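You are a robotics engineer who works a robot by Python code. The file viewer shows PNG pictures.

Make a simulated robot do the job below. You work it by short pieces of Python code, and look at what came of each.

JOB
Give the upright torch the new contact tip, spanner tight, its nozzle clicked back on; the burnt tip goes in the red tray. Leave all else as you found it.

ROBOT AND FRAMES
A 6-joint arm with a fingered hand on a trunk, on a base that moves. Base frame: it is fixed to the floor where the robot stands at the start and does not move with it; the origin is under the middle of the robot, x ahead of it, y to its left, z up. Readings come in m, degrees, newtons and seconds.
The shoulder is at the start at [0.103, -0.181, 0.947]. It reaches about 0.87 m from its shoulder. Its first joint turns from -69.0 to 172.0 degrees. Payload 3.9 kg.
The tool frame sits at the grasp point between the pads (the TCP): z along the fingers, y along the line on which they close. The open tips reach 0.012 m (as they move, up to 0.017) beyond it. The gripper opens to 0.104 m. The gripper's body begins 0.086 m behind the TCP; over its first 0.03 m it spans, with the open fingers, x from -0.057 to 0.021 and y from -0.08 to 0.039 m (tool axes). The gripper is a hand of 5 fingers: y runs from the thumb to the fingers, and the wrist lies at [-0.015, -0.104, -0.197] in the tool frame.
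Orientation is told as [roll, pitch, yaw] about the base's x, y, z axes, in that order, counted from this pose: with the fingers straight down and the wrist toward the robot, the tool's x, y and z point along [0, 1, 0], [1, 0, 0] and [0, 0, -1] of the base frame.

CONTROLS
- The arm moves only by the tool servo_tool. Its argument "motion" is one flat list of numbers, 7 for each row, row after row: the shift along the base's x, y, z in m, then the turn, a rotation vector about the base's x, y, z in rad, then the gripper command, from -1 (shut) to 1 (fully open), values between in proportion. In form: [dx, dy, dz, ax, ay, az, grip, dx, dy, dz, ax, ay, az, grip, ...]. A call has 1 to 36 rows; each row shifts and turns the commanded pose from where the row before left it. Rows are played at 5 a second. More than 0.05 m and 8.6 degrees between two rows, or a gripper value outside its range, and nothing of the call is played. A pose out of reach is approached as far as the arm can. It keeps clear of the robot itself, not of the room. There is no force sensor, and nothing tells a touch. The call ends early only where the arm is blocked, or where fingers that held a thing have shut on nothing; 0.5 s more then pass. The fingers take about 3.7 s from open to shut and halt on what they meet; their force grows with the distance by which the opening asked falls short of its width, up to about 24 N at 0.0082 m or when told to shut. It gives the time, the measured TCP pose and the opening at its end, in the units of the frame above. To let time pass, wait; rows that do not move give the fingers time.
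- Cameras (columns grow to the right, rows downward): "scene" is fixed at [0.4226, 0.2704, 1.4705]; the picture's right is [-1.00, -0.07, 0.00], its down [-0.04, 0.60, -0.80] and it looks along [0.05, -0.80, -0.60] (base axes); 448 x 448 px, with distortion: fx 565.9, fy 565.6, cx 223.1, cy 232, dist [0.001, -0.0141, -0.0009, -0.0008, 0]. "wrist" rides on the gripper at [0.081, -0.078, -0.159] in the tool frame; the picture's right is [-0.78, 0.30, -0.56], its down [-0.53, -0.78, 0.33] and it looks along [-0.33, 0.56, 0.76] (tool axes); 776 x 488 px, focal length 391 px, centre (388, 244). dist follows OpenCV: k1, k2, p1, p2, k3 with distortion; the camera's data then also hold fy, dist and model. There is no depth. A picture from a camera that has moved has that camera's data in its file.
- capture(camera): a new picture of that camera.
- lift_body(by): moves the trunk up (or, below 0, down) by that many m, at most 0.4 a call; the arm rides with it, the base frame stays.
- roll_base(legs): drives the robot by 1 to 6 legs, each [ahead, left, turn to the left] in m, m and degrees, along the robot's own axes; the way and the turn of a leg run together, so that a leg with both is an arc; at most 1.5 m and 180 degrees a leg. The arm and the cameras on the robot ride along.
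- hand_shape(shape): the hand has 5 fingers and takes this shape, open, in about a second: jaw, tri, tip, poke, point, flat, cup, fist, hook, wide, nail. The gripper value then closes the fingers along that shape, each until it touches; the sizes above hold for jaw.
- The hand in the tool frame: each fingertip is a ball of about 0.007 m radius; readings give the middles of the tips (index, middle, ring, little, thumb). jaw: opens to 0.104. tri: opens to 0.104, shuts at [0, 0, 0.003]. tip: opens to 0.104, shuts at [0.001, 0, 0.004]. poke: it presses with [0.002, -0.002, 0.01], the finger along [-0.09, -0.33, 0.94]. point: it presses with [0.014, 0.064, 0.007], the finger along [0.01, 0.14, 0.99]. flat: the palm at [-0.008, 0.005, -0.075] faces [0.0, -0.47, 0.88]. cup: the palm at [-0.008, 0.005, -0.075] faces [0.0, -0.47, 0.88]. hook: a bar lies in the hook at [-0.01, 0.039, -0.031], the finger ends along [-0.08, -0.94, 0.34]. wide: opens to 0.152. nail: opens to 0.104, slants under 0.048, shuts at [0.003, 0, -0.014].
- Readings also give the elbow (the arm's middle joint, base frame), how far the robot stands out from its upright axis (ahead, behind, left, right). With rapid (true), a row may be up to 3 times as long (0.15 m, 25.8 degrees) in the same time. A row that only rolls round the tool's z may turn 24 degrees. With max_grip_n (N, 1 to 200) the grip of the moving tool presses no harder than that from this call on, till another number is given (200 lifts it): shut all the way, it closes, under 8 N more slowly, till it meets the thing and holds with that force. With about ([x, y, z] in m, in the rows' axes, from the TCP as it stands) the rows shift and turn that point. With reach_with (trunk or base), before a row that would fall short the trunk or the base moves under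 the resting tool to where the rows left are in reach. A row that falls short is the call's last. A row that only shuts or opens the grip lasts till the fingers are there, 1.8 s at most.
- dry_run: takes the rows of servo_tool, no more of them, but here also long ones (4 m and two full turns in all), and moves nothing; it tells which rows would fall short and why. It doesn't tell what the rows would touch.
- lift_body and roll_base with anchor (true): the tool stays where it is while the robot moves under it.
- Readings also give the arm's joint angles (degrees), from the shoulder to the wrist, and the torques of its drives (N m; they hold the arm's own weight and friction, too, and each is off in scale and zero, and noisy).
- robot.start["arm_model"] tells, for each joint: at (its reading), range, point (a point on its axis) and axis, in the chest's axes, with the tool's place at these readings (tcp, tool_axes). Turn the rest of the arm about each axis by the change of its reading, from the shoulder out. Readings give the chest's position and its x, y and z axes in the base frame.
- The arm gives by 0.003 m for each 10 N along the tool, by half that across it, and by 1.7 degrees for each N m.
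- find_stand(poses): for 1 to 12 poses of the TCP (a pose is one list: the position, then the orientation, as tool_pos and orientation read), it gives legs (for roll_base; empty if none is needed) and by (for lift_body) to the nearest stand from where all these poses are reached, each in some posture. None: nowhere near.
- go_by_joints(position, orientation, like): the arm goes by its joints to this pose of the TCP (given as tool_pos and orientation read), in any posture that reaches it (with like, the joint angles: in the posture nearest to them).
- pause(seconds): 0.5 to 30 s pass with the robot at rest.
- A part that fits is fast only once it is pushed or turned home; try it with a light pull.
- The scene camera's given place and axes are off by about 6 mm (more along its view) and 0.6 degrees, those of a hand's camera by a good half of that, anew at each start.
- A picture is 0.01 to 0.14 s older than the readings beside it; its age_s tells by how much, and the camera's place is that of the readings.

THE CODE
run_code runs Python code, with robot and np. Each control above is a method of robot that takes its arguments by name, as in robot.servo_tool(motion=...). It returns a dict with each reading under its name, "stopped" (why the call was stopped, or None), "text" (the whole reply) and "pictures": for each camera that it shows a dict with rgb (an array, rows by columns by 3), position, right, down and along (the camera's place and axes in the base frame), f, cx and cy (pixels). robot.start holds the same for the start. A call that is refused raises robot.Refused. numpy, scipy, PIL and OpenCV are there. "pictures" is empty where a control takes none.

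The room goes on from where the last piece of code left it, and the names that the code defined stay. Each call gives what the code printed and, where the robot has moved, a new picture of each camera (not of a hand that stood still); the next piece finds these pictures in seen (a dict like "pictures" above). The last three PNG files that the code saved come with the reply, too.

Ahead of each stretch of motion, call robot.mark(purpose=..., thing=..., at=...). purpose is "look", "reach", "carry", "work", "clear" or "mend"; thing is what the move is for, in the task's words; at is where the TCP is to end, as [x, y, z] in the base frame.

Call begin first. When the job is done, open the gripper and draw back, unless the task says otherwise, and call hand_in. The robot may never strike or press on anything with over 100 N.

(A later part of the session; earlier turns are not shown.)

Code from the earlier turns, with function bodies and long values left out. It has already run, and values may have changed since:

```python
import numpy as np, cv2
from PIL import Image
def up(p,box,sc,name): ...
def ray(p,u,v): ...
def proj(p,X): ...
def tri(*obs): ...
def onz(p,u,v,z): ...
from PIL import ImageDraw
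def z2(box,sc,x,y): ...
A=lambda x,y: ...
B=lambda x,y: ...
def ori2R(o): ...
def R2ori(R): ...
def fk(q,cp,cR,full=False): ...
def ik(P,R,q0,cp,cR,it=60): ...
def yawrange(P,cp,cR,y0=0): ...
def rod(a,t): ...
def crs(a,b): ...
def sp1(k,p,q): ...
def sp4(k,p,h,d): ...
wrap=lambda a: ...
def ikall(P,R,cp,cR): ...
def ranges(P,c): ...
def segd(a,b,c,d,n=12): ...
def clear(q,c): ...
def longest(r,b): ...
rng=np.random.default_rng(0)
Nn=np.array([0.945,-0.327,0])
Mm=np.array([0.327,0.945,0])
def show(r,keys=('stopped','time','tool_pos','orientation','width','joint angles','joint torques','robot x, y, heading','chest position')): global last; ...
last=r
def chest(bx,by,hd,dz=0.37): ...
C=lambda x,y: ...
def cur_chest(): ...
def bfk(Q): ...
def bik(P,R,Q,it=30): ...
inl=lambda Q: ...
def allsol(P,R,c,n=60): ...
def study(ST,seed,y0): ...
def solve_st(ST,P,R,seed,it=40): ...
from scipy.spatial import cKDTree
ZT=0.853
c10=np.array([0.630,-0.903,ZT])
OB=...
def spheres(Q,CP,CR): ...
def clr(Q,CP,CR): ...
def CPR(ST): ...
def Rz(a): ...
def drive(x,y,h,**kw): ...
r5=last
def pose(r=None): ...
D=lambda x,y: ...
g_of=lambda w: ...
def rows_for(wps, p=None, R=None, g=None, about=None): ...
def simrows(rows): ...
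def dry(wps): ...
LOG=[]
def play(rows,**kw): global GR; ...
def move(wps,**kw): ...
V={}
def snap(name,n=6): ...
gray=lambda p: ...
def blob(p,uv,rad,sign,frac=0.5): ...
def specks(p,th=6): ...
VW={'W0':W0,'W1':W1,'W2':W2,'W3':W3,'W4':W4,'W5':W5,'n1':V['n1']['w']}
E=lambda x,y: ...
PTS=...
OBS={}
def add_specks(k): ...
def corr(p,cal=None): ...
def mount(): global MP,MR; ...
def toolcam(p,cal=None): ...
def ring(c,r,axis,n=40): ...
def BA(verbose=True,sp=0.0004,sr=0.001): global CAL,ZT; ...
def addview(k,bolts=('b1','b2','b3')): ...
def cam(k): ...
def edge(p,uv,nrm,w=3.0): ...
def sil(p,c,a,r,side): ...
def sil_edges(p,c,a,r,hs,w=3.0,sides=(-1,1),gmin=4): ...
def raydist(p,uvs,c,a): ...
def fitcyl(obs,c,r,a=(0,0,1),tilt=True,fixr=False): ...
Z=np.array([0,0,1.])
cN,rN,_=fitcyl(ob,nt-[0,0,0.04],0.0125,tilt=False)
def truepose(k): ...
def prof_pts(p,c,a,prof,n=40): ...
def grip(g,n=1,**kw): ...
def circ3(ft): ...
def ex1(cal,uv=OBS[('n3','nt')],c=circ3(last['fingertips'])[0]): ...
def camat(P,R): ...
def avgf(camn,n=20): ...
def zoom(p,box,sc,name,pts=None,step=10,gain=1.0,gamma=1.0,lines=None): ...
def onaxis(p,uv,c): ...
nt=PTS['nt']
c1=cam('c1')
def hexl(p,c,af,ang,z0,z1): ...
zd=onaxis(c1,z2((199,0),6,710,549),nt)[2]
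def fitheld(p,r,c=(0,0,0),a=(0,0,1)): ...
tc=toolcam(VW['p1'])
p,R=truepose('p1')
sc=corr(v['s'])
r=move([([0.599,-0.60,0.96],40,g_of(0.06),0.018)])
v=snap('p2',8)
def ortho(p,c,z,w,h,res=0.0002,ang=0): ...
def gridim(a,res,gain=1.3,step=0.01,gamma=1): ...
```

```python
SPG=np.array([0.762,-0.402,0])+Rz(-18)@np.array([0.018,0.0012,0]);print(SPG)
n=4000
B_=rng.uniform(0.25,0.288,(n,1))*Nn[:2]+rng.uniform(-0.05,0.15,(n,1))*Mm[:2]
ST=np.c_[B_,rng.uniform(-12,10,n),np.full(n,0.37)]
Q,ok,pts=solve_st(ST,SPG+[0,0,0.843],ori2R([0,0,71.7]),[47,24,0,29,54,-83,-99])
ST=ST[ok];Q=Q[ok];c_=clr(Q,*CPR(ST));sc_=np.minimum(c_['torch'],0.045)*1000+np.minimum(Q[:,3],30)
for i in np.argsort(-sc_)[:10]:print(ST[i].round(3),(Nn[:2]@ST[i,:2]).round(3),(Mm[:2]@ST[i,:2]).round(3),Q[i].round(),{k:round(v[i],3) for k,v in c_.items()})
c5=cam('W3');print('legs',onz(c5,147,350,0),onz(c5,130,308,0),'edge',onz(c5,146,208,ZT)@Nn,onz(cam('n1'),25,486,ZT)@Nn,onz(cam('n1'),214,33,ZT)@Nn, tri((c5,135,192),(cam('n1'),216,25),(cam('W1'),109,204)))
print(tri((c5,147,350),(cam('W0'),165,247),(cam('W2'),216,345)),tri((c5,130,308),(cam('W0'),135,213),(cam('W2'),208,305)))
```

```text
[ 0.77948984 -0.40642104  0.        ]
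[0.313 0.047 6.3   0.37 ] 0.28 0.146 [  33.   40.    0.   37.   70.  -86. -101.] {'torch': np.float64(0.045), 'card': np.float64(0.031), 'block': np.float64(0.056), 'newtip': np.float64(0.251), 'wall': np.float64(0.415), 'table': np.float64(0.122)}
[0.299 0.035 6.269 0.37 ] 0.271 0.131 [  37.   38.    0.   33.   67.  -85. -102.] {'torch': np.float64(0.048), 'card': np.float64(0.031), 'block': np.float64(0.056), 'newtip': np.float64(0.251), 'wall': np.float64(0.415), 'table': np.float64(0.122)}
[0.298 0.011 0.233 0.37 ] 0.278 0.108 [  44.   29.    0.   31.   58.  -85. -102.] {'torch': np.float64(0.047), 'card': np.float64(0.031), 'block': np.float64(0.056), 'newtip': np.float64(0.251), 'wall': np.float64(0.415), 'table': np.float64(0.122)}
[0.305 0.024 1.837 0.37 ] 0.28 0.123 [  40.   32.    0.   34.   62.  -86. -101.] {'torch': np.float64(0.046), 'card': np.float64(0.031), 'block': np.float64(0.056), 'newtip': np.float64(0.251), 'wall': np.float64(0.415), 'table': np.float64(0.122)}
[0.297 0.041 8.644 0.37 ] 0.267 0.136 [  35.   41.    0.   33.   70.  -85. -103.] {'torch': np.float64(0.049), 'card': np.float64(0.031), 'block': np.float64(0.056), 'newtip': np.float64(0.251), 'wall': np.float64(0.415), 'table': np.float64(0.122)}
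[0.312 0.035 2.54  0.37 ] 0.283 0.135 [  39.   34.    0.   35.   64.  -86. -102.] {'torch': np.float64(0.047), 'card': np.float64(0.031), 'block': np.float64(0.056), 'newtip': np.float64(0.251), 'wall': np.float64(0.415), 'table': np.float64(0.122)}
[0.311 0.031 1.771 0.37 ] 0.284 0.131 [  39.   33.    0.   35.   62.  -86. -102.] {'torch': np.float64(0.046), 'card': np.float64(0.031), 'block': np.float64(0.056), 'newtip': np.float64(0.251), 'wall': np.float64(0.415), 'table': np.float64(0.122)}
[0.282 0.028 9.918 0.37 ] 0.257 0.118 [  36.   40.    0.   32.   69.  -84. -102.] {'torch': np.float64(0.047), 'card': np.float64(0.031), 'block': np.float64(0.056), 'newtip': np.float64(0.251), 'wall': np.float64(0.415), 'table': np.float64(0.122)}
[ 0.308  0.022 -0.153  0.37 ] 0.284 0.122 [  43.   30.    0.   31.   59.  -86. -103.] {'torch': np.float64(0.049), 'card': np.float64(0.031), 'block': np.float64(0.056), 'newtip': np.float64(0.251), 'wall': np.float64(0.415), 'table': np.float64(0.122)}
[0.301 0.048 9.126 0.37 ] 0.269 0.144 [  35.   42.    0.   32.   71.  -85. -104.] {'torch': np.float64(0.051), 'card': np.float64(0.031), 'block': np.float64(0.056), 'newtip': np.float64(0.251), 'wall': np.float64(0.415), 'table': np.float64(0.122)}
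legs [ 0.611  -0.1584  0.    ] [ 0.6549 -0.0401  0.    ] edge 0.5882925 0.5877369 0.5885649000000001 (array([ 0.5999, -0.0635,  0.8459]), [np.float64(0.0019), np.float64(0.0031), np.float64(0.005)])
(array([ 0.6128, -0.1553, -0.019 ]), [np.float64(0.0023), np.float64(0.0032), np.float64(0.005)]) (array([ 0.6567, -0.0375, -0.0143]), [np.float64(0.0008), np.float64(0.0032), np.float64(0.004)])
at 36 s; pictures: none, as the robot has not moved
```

```python
c01=tri((cam('W5'),582,139),(cam('c1'),765,124),(cam('W1'),393,181));c00=tri((cam('W5'),356,267),(cam('p1'),452,146),(cam('p2'),408,180));print(c00,c01)
c00=c00[0];c01=c01[0]
OB['card']=np.array([c00+(c10-c00)*u+(c01-c00)*v for u in np.linspace(0,1,40) for v in np.linspace(0,1,30)])
OB['torch']+=[0.0037,-0.0013,0]
OB['noz']=np.array([[0.60+.014*np.cos(a),-0.60+.014*np.sin(a),z] for z in np.arange(0.86,0.931,0.01) for a in np.arange(6)])
TREE={k:cKDTree(v) for k,v in OB.items()}
SB=np.array([0.296,0.016,2.0]);SA=np.array(last['robot x, y, heading'])
def rel(P,yaw,frm,to):
    return np.array([to[0],to[1],0])+Rz(to[2]-frm[2])@(np.array(P)-[frm[0],frm[1],0]),yaw+to[2]-frm[2]
P,yw=rel(SPG+[0,0,1.10],71.7,SB,SA);print(P,yw)
wps=[([0.57,-0.62,1.03],50,None,0.035),(P,yw,None,0.035)]
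dry(wps)
q=np.array(simrows(rows_for(wps))['q'])
def drivecheck(q,a,b):
    ST=np.c_[np.linspace(a,b,25),np.full(25,0.37)];print({k:v.min().round(3) for k,v in clr(np.tile(q,(25,1)),*CPR(ST)).items()})
drivecheck(q,SA,SB)
```

```text
(array([ 0.7617, -0.5002,  0.86  ]), [np.float64(0.0001), np.float64(0.0007), np.float64(0.0006)]) (array([ 0.906 , -0.5468,  1.1176]), [np.float64(0.0009), np.float64(0.0009), np.float64(0.0016)])
[ 0.49254092 -0.64037543  1.1       ] 66.8
{'n': 7, 'bad': [], 'q': [38.0, 48.0, 0.0, 80.0, 82.0, -108.0, -62.0], 'torch': 0.075, 'card': 0.151, 'block': 0.131, 'newtip': 0.161, 'noz': 0.084, 'wall': 0.1, 'table': 0.26}
every row is in reach
fingertips at the last pose, as now bent (base frame): [[0.499, -0.603, 1.096], [0.516, -0.61, 1.096], [0.513, -0.657, 1.156], [0.523, -0.663, 1.162], [0.478, -0.676, 1.097]]
{'torch': np.float64(0.084), 'card': np.float64(0.143), 'block': np.float64(0.22), 'newtip': np.float64(0.236), 'noz': np.float64(0.201), 'wall': np.float64(0.097), 'table': np.float64(0.282)}
at 36 s; pictures: scene, wrist
```

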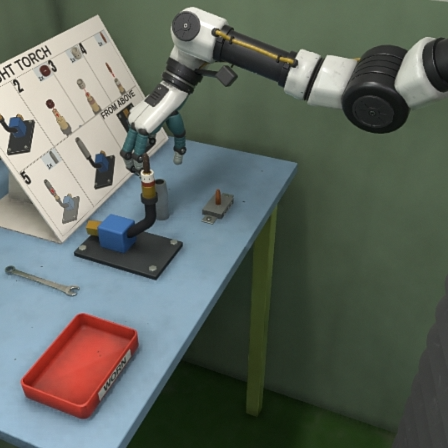

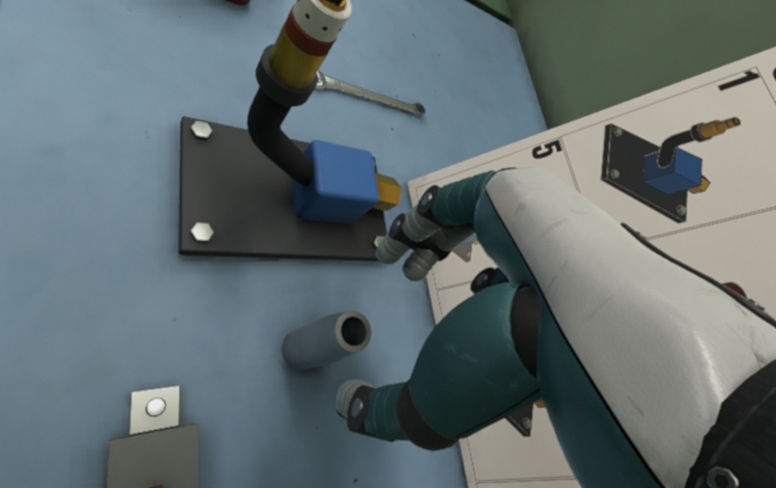

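```python
robot.mark(purpose='reach',thing='spanner',at=[0.7795,-0.4064,0.85])
r=move(wps);v=snap('t1',8);addview('t1')
if not r['stopped']:
    r=drive(*SB)
    if not r['stopped']:
        r=robot.hand_shape(shape='nail');show(r);print(r['text']);GR=1.0
        v=snap('t2',8);addview('t2')
```

```text
stopped: None | time: 37.8 | tool_pos: [0.4905, -0.6424, 1.0998] | orientation: [-0.5, -0.3, 66.8] | width: 0.059 | joint angles: [37.1, 49.0, 0.0, 81.1, 82.3, -107.0, -61.7] | joint torques: [14.37, 10.8, -0.13, 5.01, 0.15, 0.26, 0.02]
stopped: None | time: 40.7 | tool_pos: [0.7777, -0.4105, 1.1012] | orientation: [0.0, -0.2, 71.4] | width: 0.059 | joint angles: [37.6, 48.8, 0.0, 80.4, 82.2, -107.6, -61.6] | joint torques: [13.37, 11.31, -0.14, 4.89, 0.12, 0.46, -0.06] | robot x, y, heading: [0.2937, 0.0137, 1.6] | chest position: [0.2658, 0.0096, 1.3497]
stopped: None | time: 41.6 | tool_pos: [0.7772, -0.4108, 1.1011] | orientation: [0.0, -0.2, 71.4] | width: 0.104 | joint angles: [37.6, 48.8, 0.0, 80.5, 82.2, -107.5, -61.6] | joint torques: [13.88, 10.84, 0.09, 4.99, 0.04, 0.34, -0.03] | robot x, y, heading: [0.2936, 0.0136, 1.6] | chest position: [0.2653, 0.0092, 1.3497]
time: 41.6
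tool_pos: [0.7772, -0.4108, 1.1011]
orientation: [0.0, -0.2, 71.4]
width: 0.104
shape: nail
fingertips: [[0.0009, 0.0585, 0.002], [-0.0095, -0.0041, -0.042], [-0.0244, -0.0065, -0.0558], [-0.0369, -0.0082, -0.062], [0.0, -0.0587, 0.0015]]
joint angles: [37.6, 48.8, 0.0, 80.5, 82.2, -107.5, -61.6]
joint torques: [13.88, 10.84, 0.09, 4.99, 0.04, 0.34, -0.03]
elbow: [0.4748, -0.4081, 1.1941]
trunk travel left (down, up): [-0.452, 0.005]
robot x, y, heading: [0.2936, 0.0136, 1.6]
stands out: [0.534, 0.308, 0.284, 0.595]
chest position: [0.2653, 0.0092, 1.3497]
chest axes: [[0.9994, 0.0337, -0.0011], [-0.0337, 0.9994, 0.004], [0.0013, -0.0039, 1.0]]
at 42 s; pictures: scene, wrist
```

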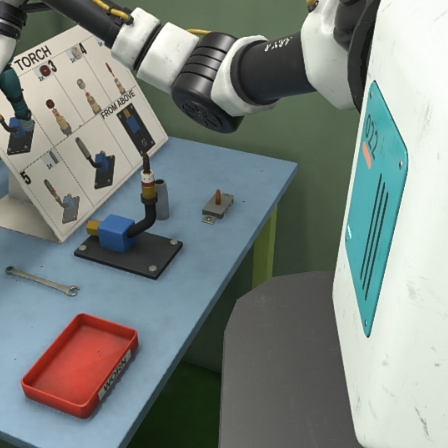

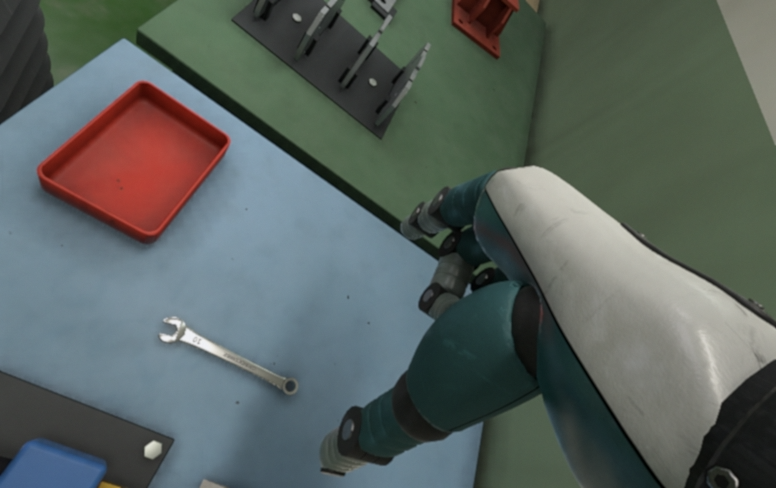

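```python
wps=[(SPG+[0,0,0.90],71.7,g_of(0.022),0.02),(SPG+[0,0,0.842],71.7,None,0.01)]
sm=simrows(rows_for(wps));dry(wps)
if not sm['bad'] and sm['torch']>0.03 and sm['card']>0.02:
    r=move(wps[:1]);print(r['fingertips']);v=snap('g1',12);addview('g1');BA(False)
    Image.fromarray(np.vstack([gridim(ortho(cam(k),[0.762,-0.402],0.857,0.16,0.04,0.00014,-18),0.00014) for k in('t2','g1')])).save('a.png')
    zoom(v['w'],(180,220,460,400),4,'b.png',step=20,gain=1.4)
```

```text
{'n': 17, 'bad': [], 'q': [40.0, 32.0, 0.0, 35.0, 61.0, -86.0, -100.0], 'torch': 0.037, 'card': 0.037, 'block': 0.056, 'newtip': 0.251, 'noz': 0.141, 'wall': 0.403, 'table': 0.124}
every row is in reach
fingertips at the last pose, as now bent (base frame): [[0.797, -0.349, 0.838], [0.787, -0.412, 0.882], [0.801, -0.42, 0.896], [0.812, -0.425, 0.902], [0.761, -0.462, 0.838]]
stopped: None | time: 44.3 | tool_pos: [0.7793, -0.4052, 0.8978] | orientation: [0.1, 0.2, 71.9] | width: 0.026 | joint angles: [32.3, 36.1, 0.0, 56.9, 66.7, -92.7, -86.6] | joint torques: [13.88, 10.26, -0.18, 6.21, -0.01, 0.1, 0.02]
[[0.0018, 0.0184, -0.0134], [-0.0089, -0.0042, -0.0472], [-0.025, -0.0073, -0.0553], [-0.0369, -0.0082, -0.062], [0.0018, -0.0209, -0.0146]]
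cal [ 0.0016 -0.0023  0.0029 -0.0022 -0.0017  0.0032 -0.0057 -0.0096  0.0069 -0.0021  0.0011 -0.0059] sd [0.0004 0.0005 0.0008 0.0008 0.0007 0.001  0.0015 0.0015 0.0012 0.0014 0.0016 0.0012 0.0009] ZT 0.8532 cost 61.5
{'b1': [0.5894, -0.4335, 0.8675], 'b2': [0.5645, -0.5053, 0.8676], 'b3': [0.7174, -0.4778, 0.8682], 'nt': [0.5936, -0.4755, 1.0598]}
at 44 s; pictures: scene, wrist, a.png, b.png
```

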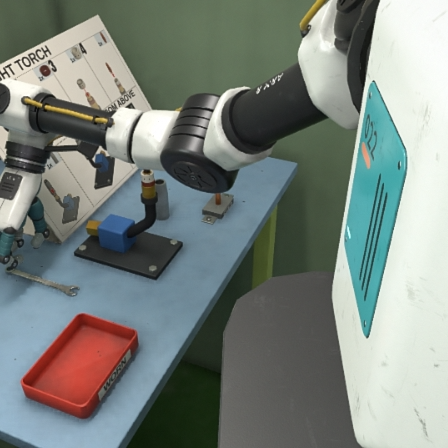

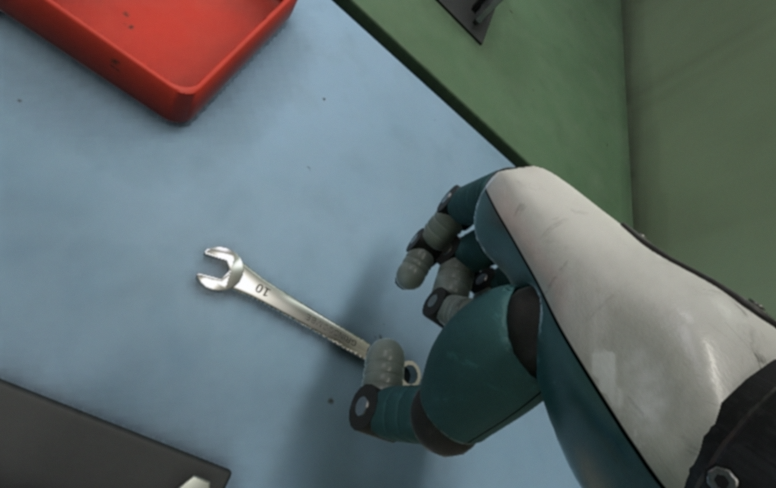

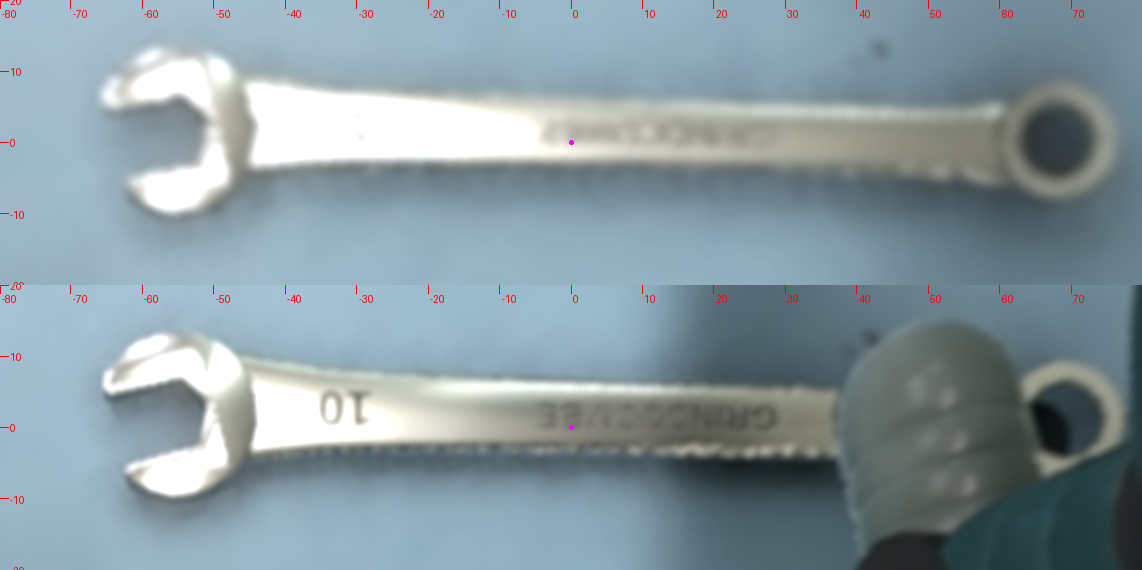

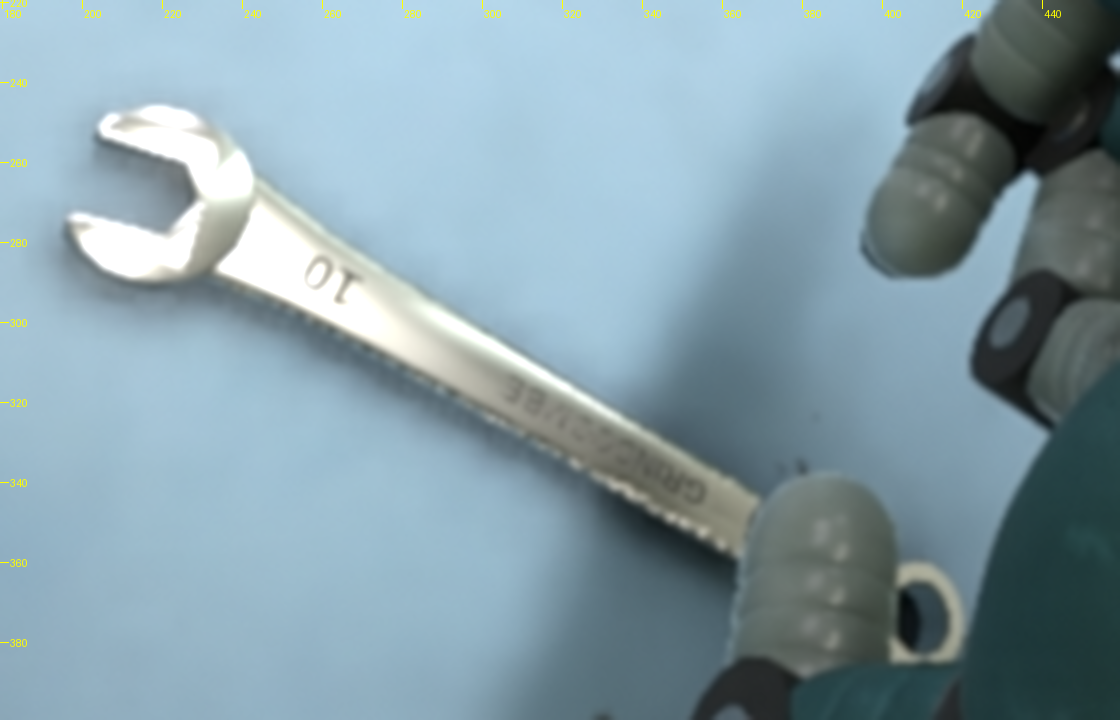

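```python
SPG=np.array([0.762,-0.402,0])+Rz(-18)@np.array([0.017,0.0015,0])
Rg=ori2R([0,0,71.1]);Pg=SPG-Rg@np.array([0.002,-0.0008,0])
p,R=truepose('g1');print(p,R2ori(R),Pg)
r=play(rows_for([(Pg+[0,0,0.858],Rg,g_of(0.022),0.012),(Pg+[0,0,0.8445],Rg,None,0.004)],p=(p+pose()[0])/2,R=R));print(r['fingertips'])
v=snap('g2',8);addview('g2');print(truepose('g2')[0])
zoom(v['w'],(200,170,480,420),4,'b.png',step=20,gain=1.4)
zoom(v['s'],(0,220,100,310),9,'a.png',step=20,gain=1.3)
```

```text
[ 0.780309   -0.40606784  0.89778349] [ 0.17494061  0.11171277 71.90455155] [ 0.78078279 -0.40571767  0.        ]
stopped: None | time: 47.0 | tool_pos: [0.781, -0.4065, 0.8464] | orientation: [-0.2, -0.1, 70.8] | width: 0.0218 | joint angles: [38.2, 32.4, 0.0, 39.2, 62.1, -86.3, -97.4] | joint torques: [14.74, 9.72, -0.14, 6.1, 0.14, -0.17, -0.01]
[[0.0035, 0.0191, -0.0123], [-0.0089, -0.0042, -0.0472], [-0.025, -0.0073, -0.0553], [-0.0371, -0.0076, -0.062], [0.0024, -0.0184, -0.0149]]
[ 0.78161037 -0.4051921   0.84679789]
at 47 s; pictures: scene, wrist, b.png, a.png
```

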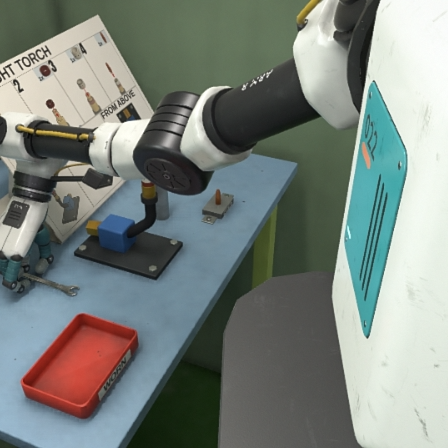

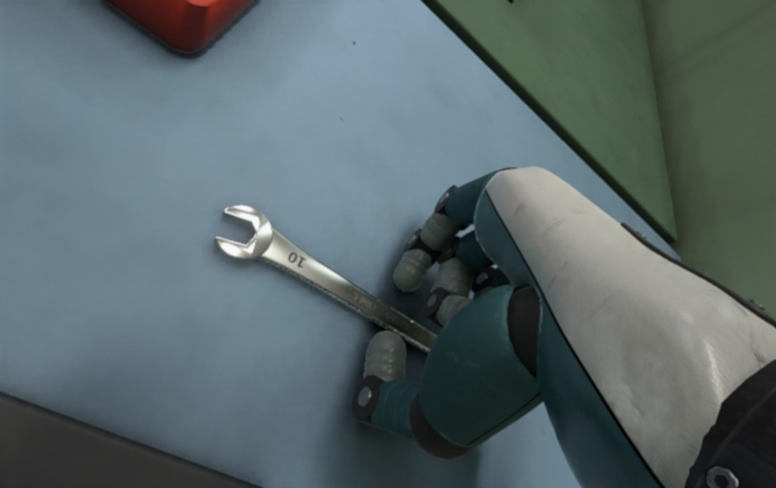

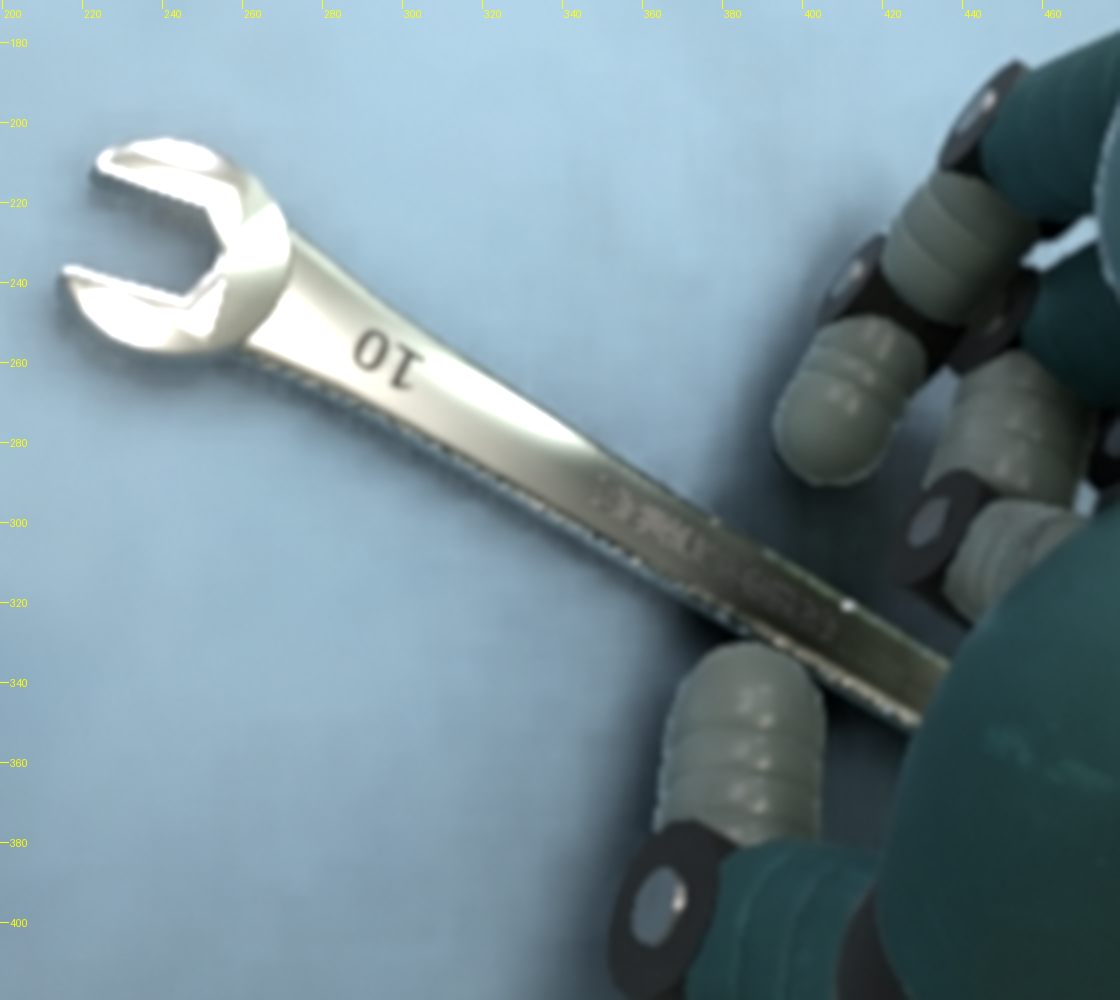

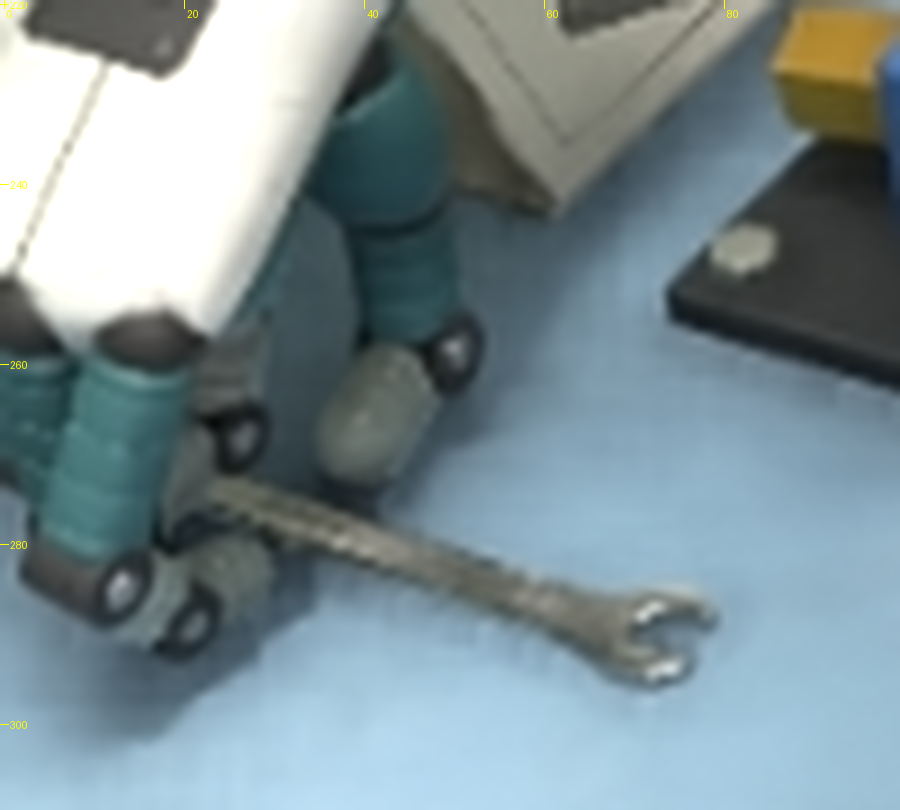

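```python
cum=np.array(r5['tool_pos']);prev=cum.copy()
for rows,r_ in LOG:
    d=rows[:,:3].sum(0);cum=cum+d;m=np.array(r_['tool_pos']);print(((m-cum)*1000).round(1),((m-prev-d)*1000).round(1),r_['time']);prev=m
BA(False)
Image.fromarray(np.vstack([gridim(ortho(cam(k),np.array([0.762,-0.402,0])+Rz(-18)@[-0.045,0,0],0.8575,0.06,0.03,0.00005,-18),0.00005,1.1,0.005) for k in('g1','g2')])).save('a.png')
```

```text
[-0.9  0.5 -0.1] [-0.9  0.5 -0.1] 21.4
[-1.4 -0.8 -0.3] [-0.5 -1.3 -0.2] 22.7
[ 0.1 -0.1  0.2] [1.5 0.7 0.5] 25.0
[-1.6 -0.9  0.1] [-1.7 -0.8 -0.1] 27.0
[-0.9 -0.8 -0.5] [ 0.7  0.1 -0.6] 30.7
[-2.5  0.1  3.6] [-1.6  0.9  4.1] 33.0
[-0.8 -0.7 -0.9] [ 1.7 -0.8 -4.5] 34.5
[-1.2  0.4  0.1] [-0.4  1.1  1. ] 35.9
[-3.2 -1.7 -0.1] [-2.  -2.  -0.2] 37.8
[283.3 231.2  -1. ] [286.5 232.8  -0.9] 44.3
[284.  230.    0.9] [ 0.7 -1.2  1.9] 47.0
cal [ 0.0016 -0.0022  0.0028 -0.0017 -0.0019  0.0031 -0.0055 -0.0097  0.0071 -0.002   0.001  -0.006 ] sd [0.0004 0.0005 0.0008 0.0007 0.0007 0.001  0.0015 0.0015 0.0012 0.0014 0.0016 0.0012 0.0009] ZT 0.8535 cost 66.6
{'b1': [0.5892, -0.4334, 0.8678], 'b2': [0.5643, -0.5052, 0.8678], 'b3': [0.7172, -0.4776, 0.8685], 'nt': [0.5934, -0.4754, 1.0599]}
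at 47 s; pictures: a.png
```

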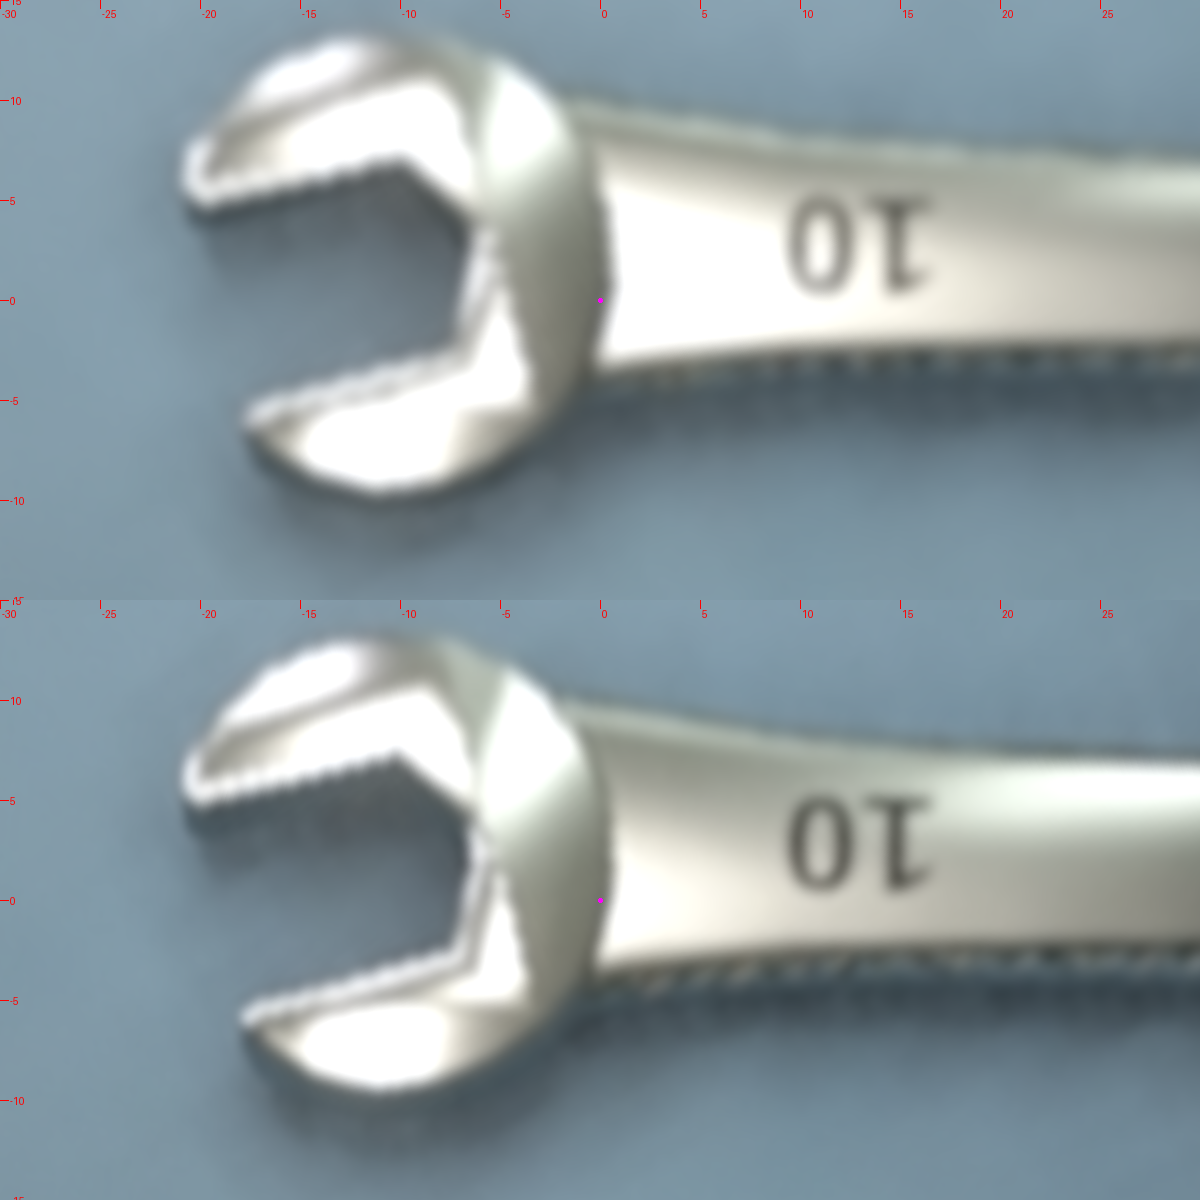

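```python
r=play([[0,0,-0.0013,0,0,0,GR],[0,0,0,0,0,0,-1],[0,0,0,0,0,0,-1]],max_grip_n=5);print(r['fingertips'])
v=snap('g3',8);addview('g3');print(truepose('g3')[0])
zoom(v['w'],(200,170,480,420),4,'b.png',step=20,gain=1.4)
zoom(v['s'],(0,220,100,310),9,'a.png',step=20,gain=1.3)
```

```text
stopped: None | time: 48.9 | tool_pos: [0.7809, -0.4049, 0.8445] | orientation: [-0.2, -0.1, 70.8] | width: 0.0046 | joint angles: [38.2, 32.3, 0.0, 38.9, 62.0, -86.2, -97.6] | joint torques: [15.2, 8.8, -0.13, 5.76, 0.03, -0.11, -0.07]
[[0.0038, 0.0081, -0.0122], [-0.0088, -0.0038, -0.0526], [-0.0244, -0.007, -0.0614], [-0.0363, -0.0073, -0.0674], [0.0025, -0.0136, -0.0148]]
[ 0.78129852 -0.40550412  0.8444597 ]
at 49 s; pictures: scene, wrist, b.png, a.png
```

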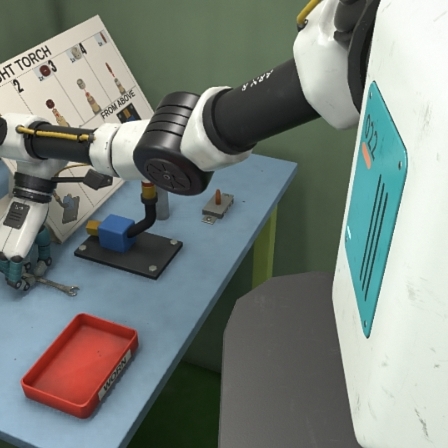

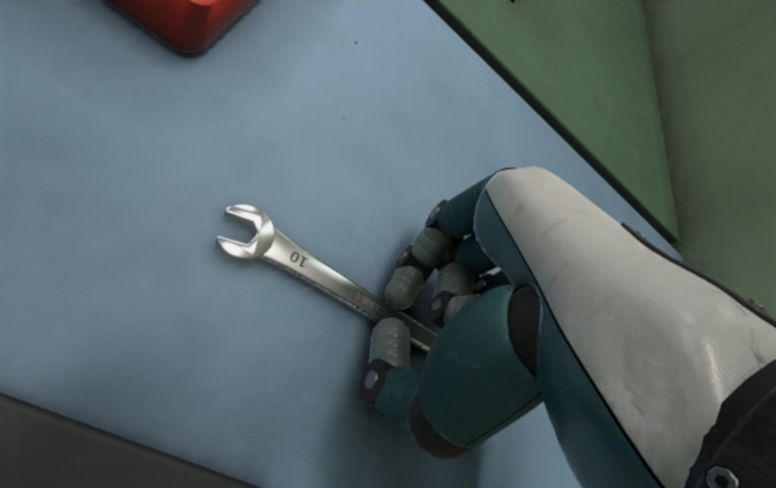

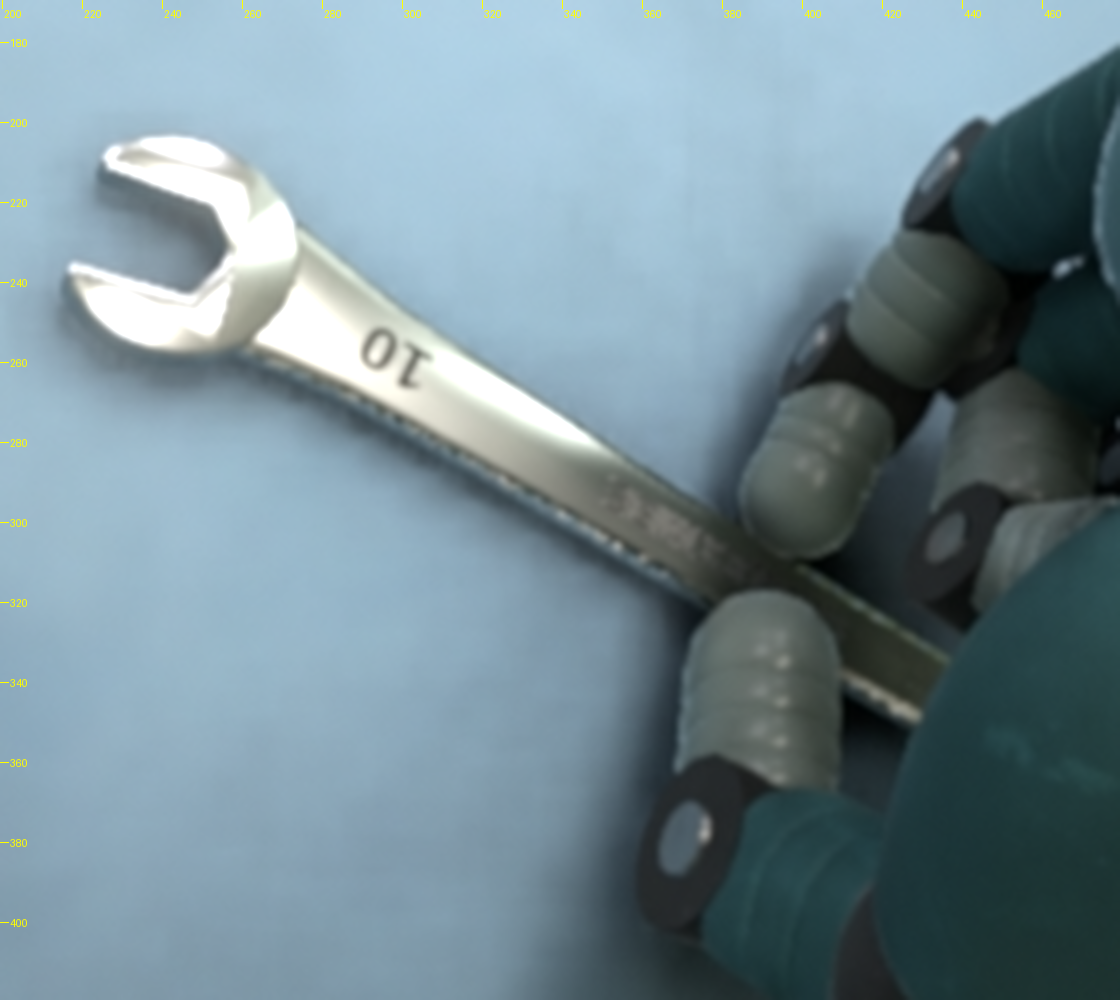

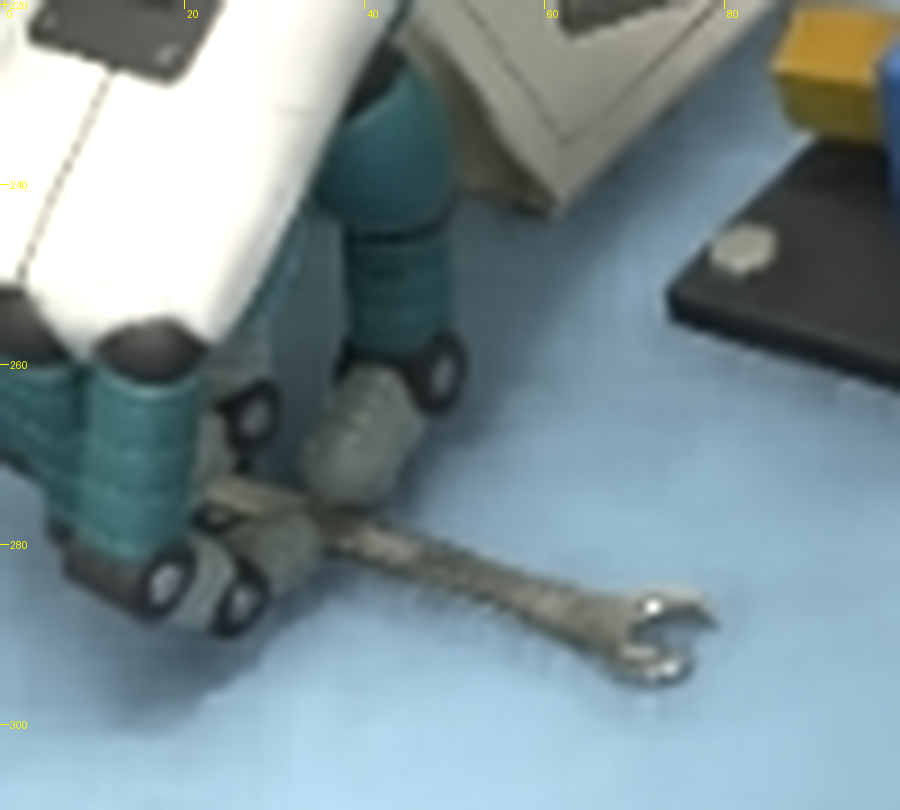

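```python
robot.mark(purpose='carry',thing='spanner',at=[0.65,-0.53,1.02])
r=play([[0,0,0,0,0,0,-1]]*2+[[0,0,0.004,0,0,0,-1],[0,0,0.006,0,0,0,-1],[0,0,0.008,0,0,0,-1]],max_grip_n=14);print(r['fingertips'])
v=snap('g4',8);addview('g4');print(truepose('g4')[0])
zoom(v['w'],(200,170,480,420),4,'b.png',step=20,gain=1.4)
zoom(v['s'],(0,220,100,310),9,'a.png',step=20,gain=1.3)
```

```text
stopped: None | time: 50.5 | tool_pos: [0.7788, -0.4054, 0.8625] | orientation: [-0.2, -0.1, 70.8] | width: 0.0035 | joint angles: [34.5, 33.8, 0.0, 47.7, 64.3, -88.5, -92.4] | joint torques: [15.37, 9.35, -0.02, 5.82, 0.07, -0.04, -0.1]
[[0.0041, 0.0078, -0.0138], [-0.0088, -0.0038, -0.0526], [-0.0247, -0.0064, -0.0608], [-0.0358, -0.0068, -0.0657], [0.0022, -0.0127, -0.0134]]
[ 0.77951999 -0.40595741  0.86312962]
at 51 s; pictures: scene, wrist, b.png, a.png
```

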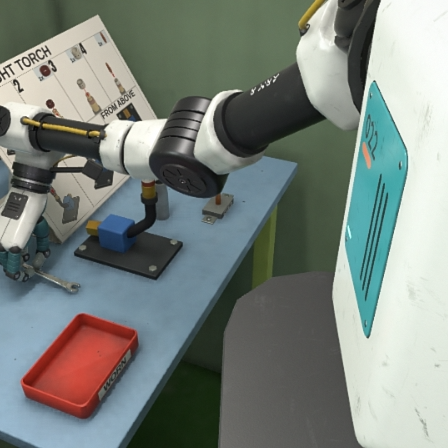

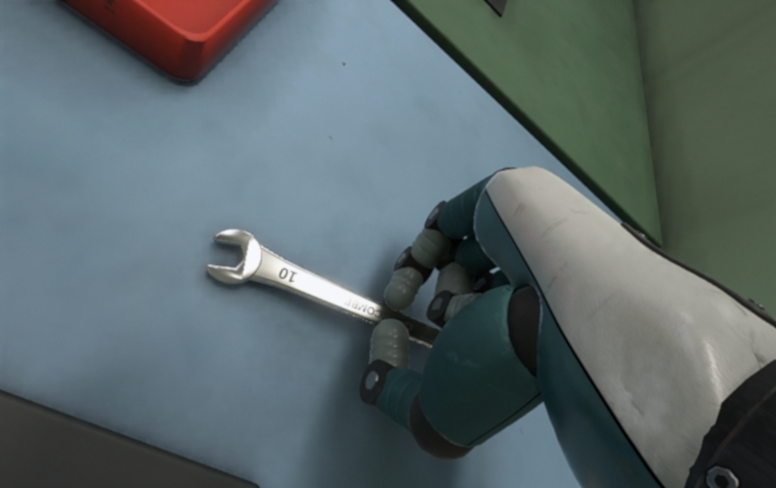

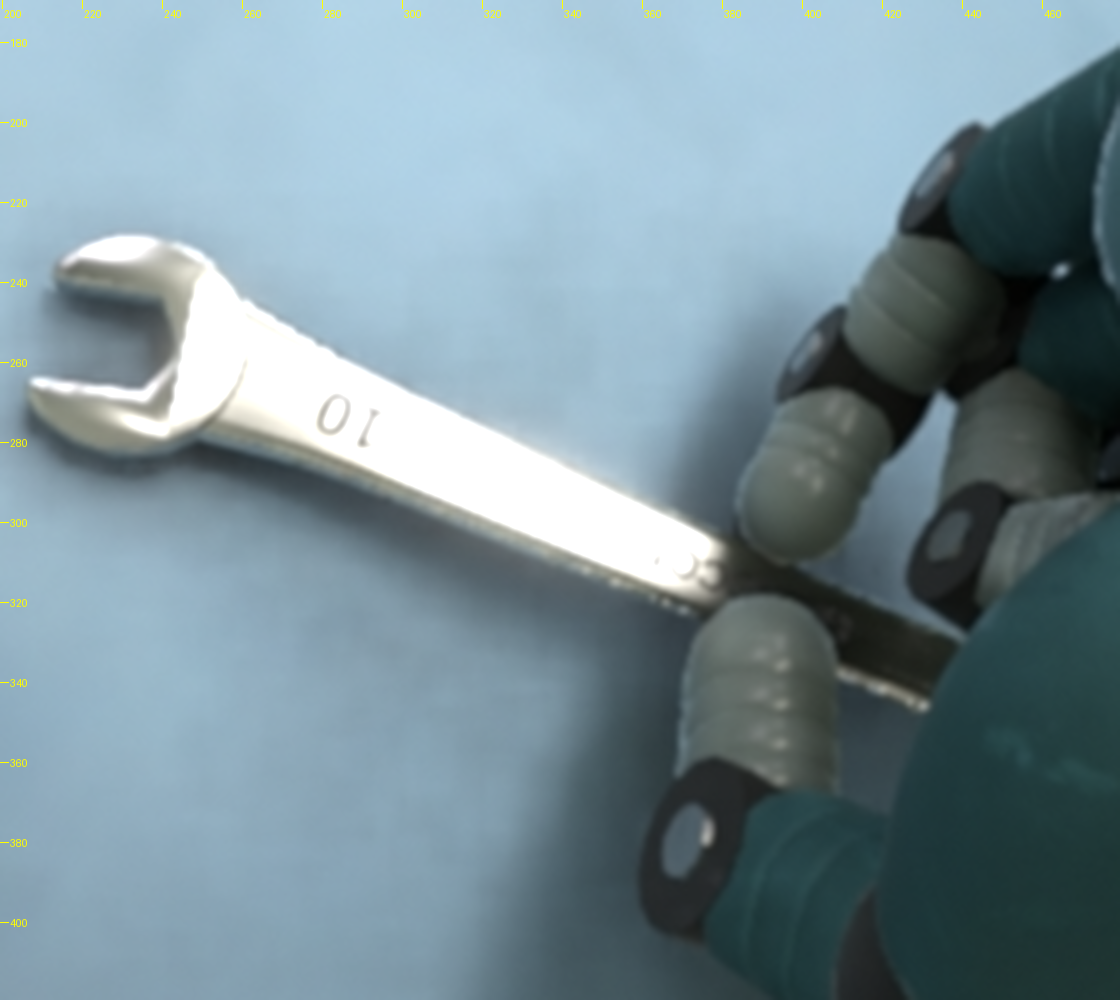

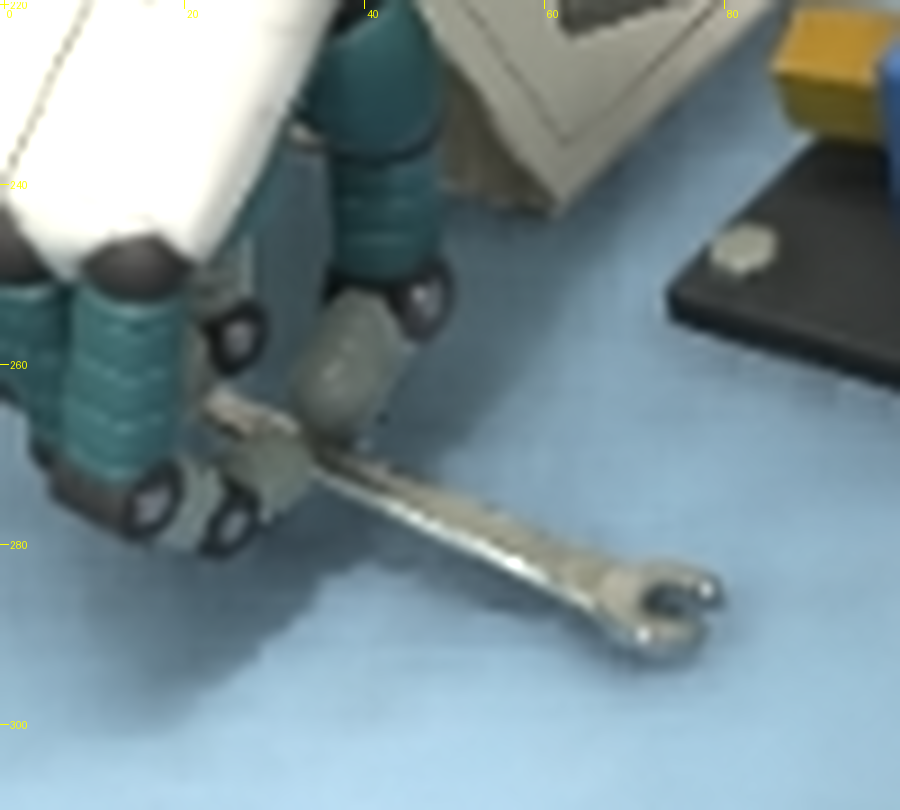

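```python
BA(False)
O_=np.array([0.762,-0.402,0.8575])+Rz(-18)@[-0.045-0.0113,0.0016,0];R_=Rz(-18.9)
def fromortho(x,y): return R_.T@(np.array([0.762,-0.402,0.8575])+Rz(-18)@[-0.045+x/1000,y/1000,0]-O_)
SM={k:fromortho(*v_) for k,v_ in dict(A=(-19.9,5.3),B=(-10,7.3),C=(-5.9,3.4),D=(-6.8,-3.2),E=(-17.4,-6.0),O=(11.2,2.8)).items()}
zoom(cam('g2'),(205,195,315,275),10,'a.png',proj(cam('g2'),np.array(list(SM.values()))@R_.T+O_),gain=1.0)
zoom(cam('g4'),(195,220,305,300),10,'b.png',gain=1.0)
a_=[np.asarray(V[k]['s']['rgb'],np.float32)[255:300,15:85] for k in('g3','g4')]
Image.fromarray(np.clip(cv2.resize(np.vstack(a_),None,fx=13,fy=13,interpolation=cv2.INTER_LANCZOS4)*1.2,0,255).astype(np.uint8)).save('c.png')
print(proj(corr(V['g3']['s']),O_))
```

```text
cal [ 0.0015 -0.0022  0.0028 -0.0017 -0.002   0.0031 -0.0054 -0.0096  0.0071 -0.002   0.001  -0.0061] sd [0.0004 0.0005 0.0008 0.0007 0.0007 0.001  0.0015 0.0015 0.0011 0.0014 0.0016 0.0012 0.0009] ZT 0.8535 cost 68.1
{'b1': [0.5892, -0.4334, 0.8677], 'b2': [0.5643, -0.5052, 0.8678], 'b3': [0.7172, -0.4776, 0.8684], 'nt': [0.5934, -0.4754, 1.0599]}
[ 72.42354099 289.62212062]
at 51 s; pictures: a.png, b.png, c.png
```

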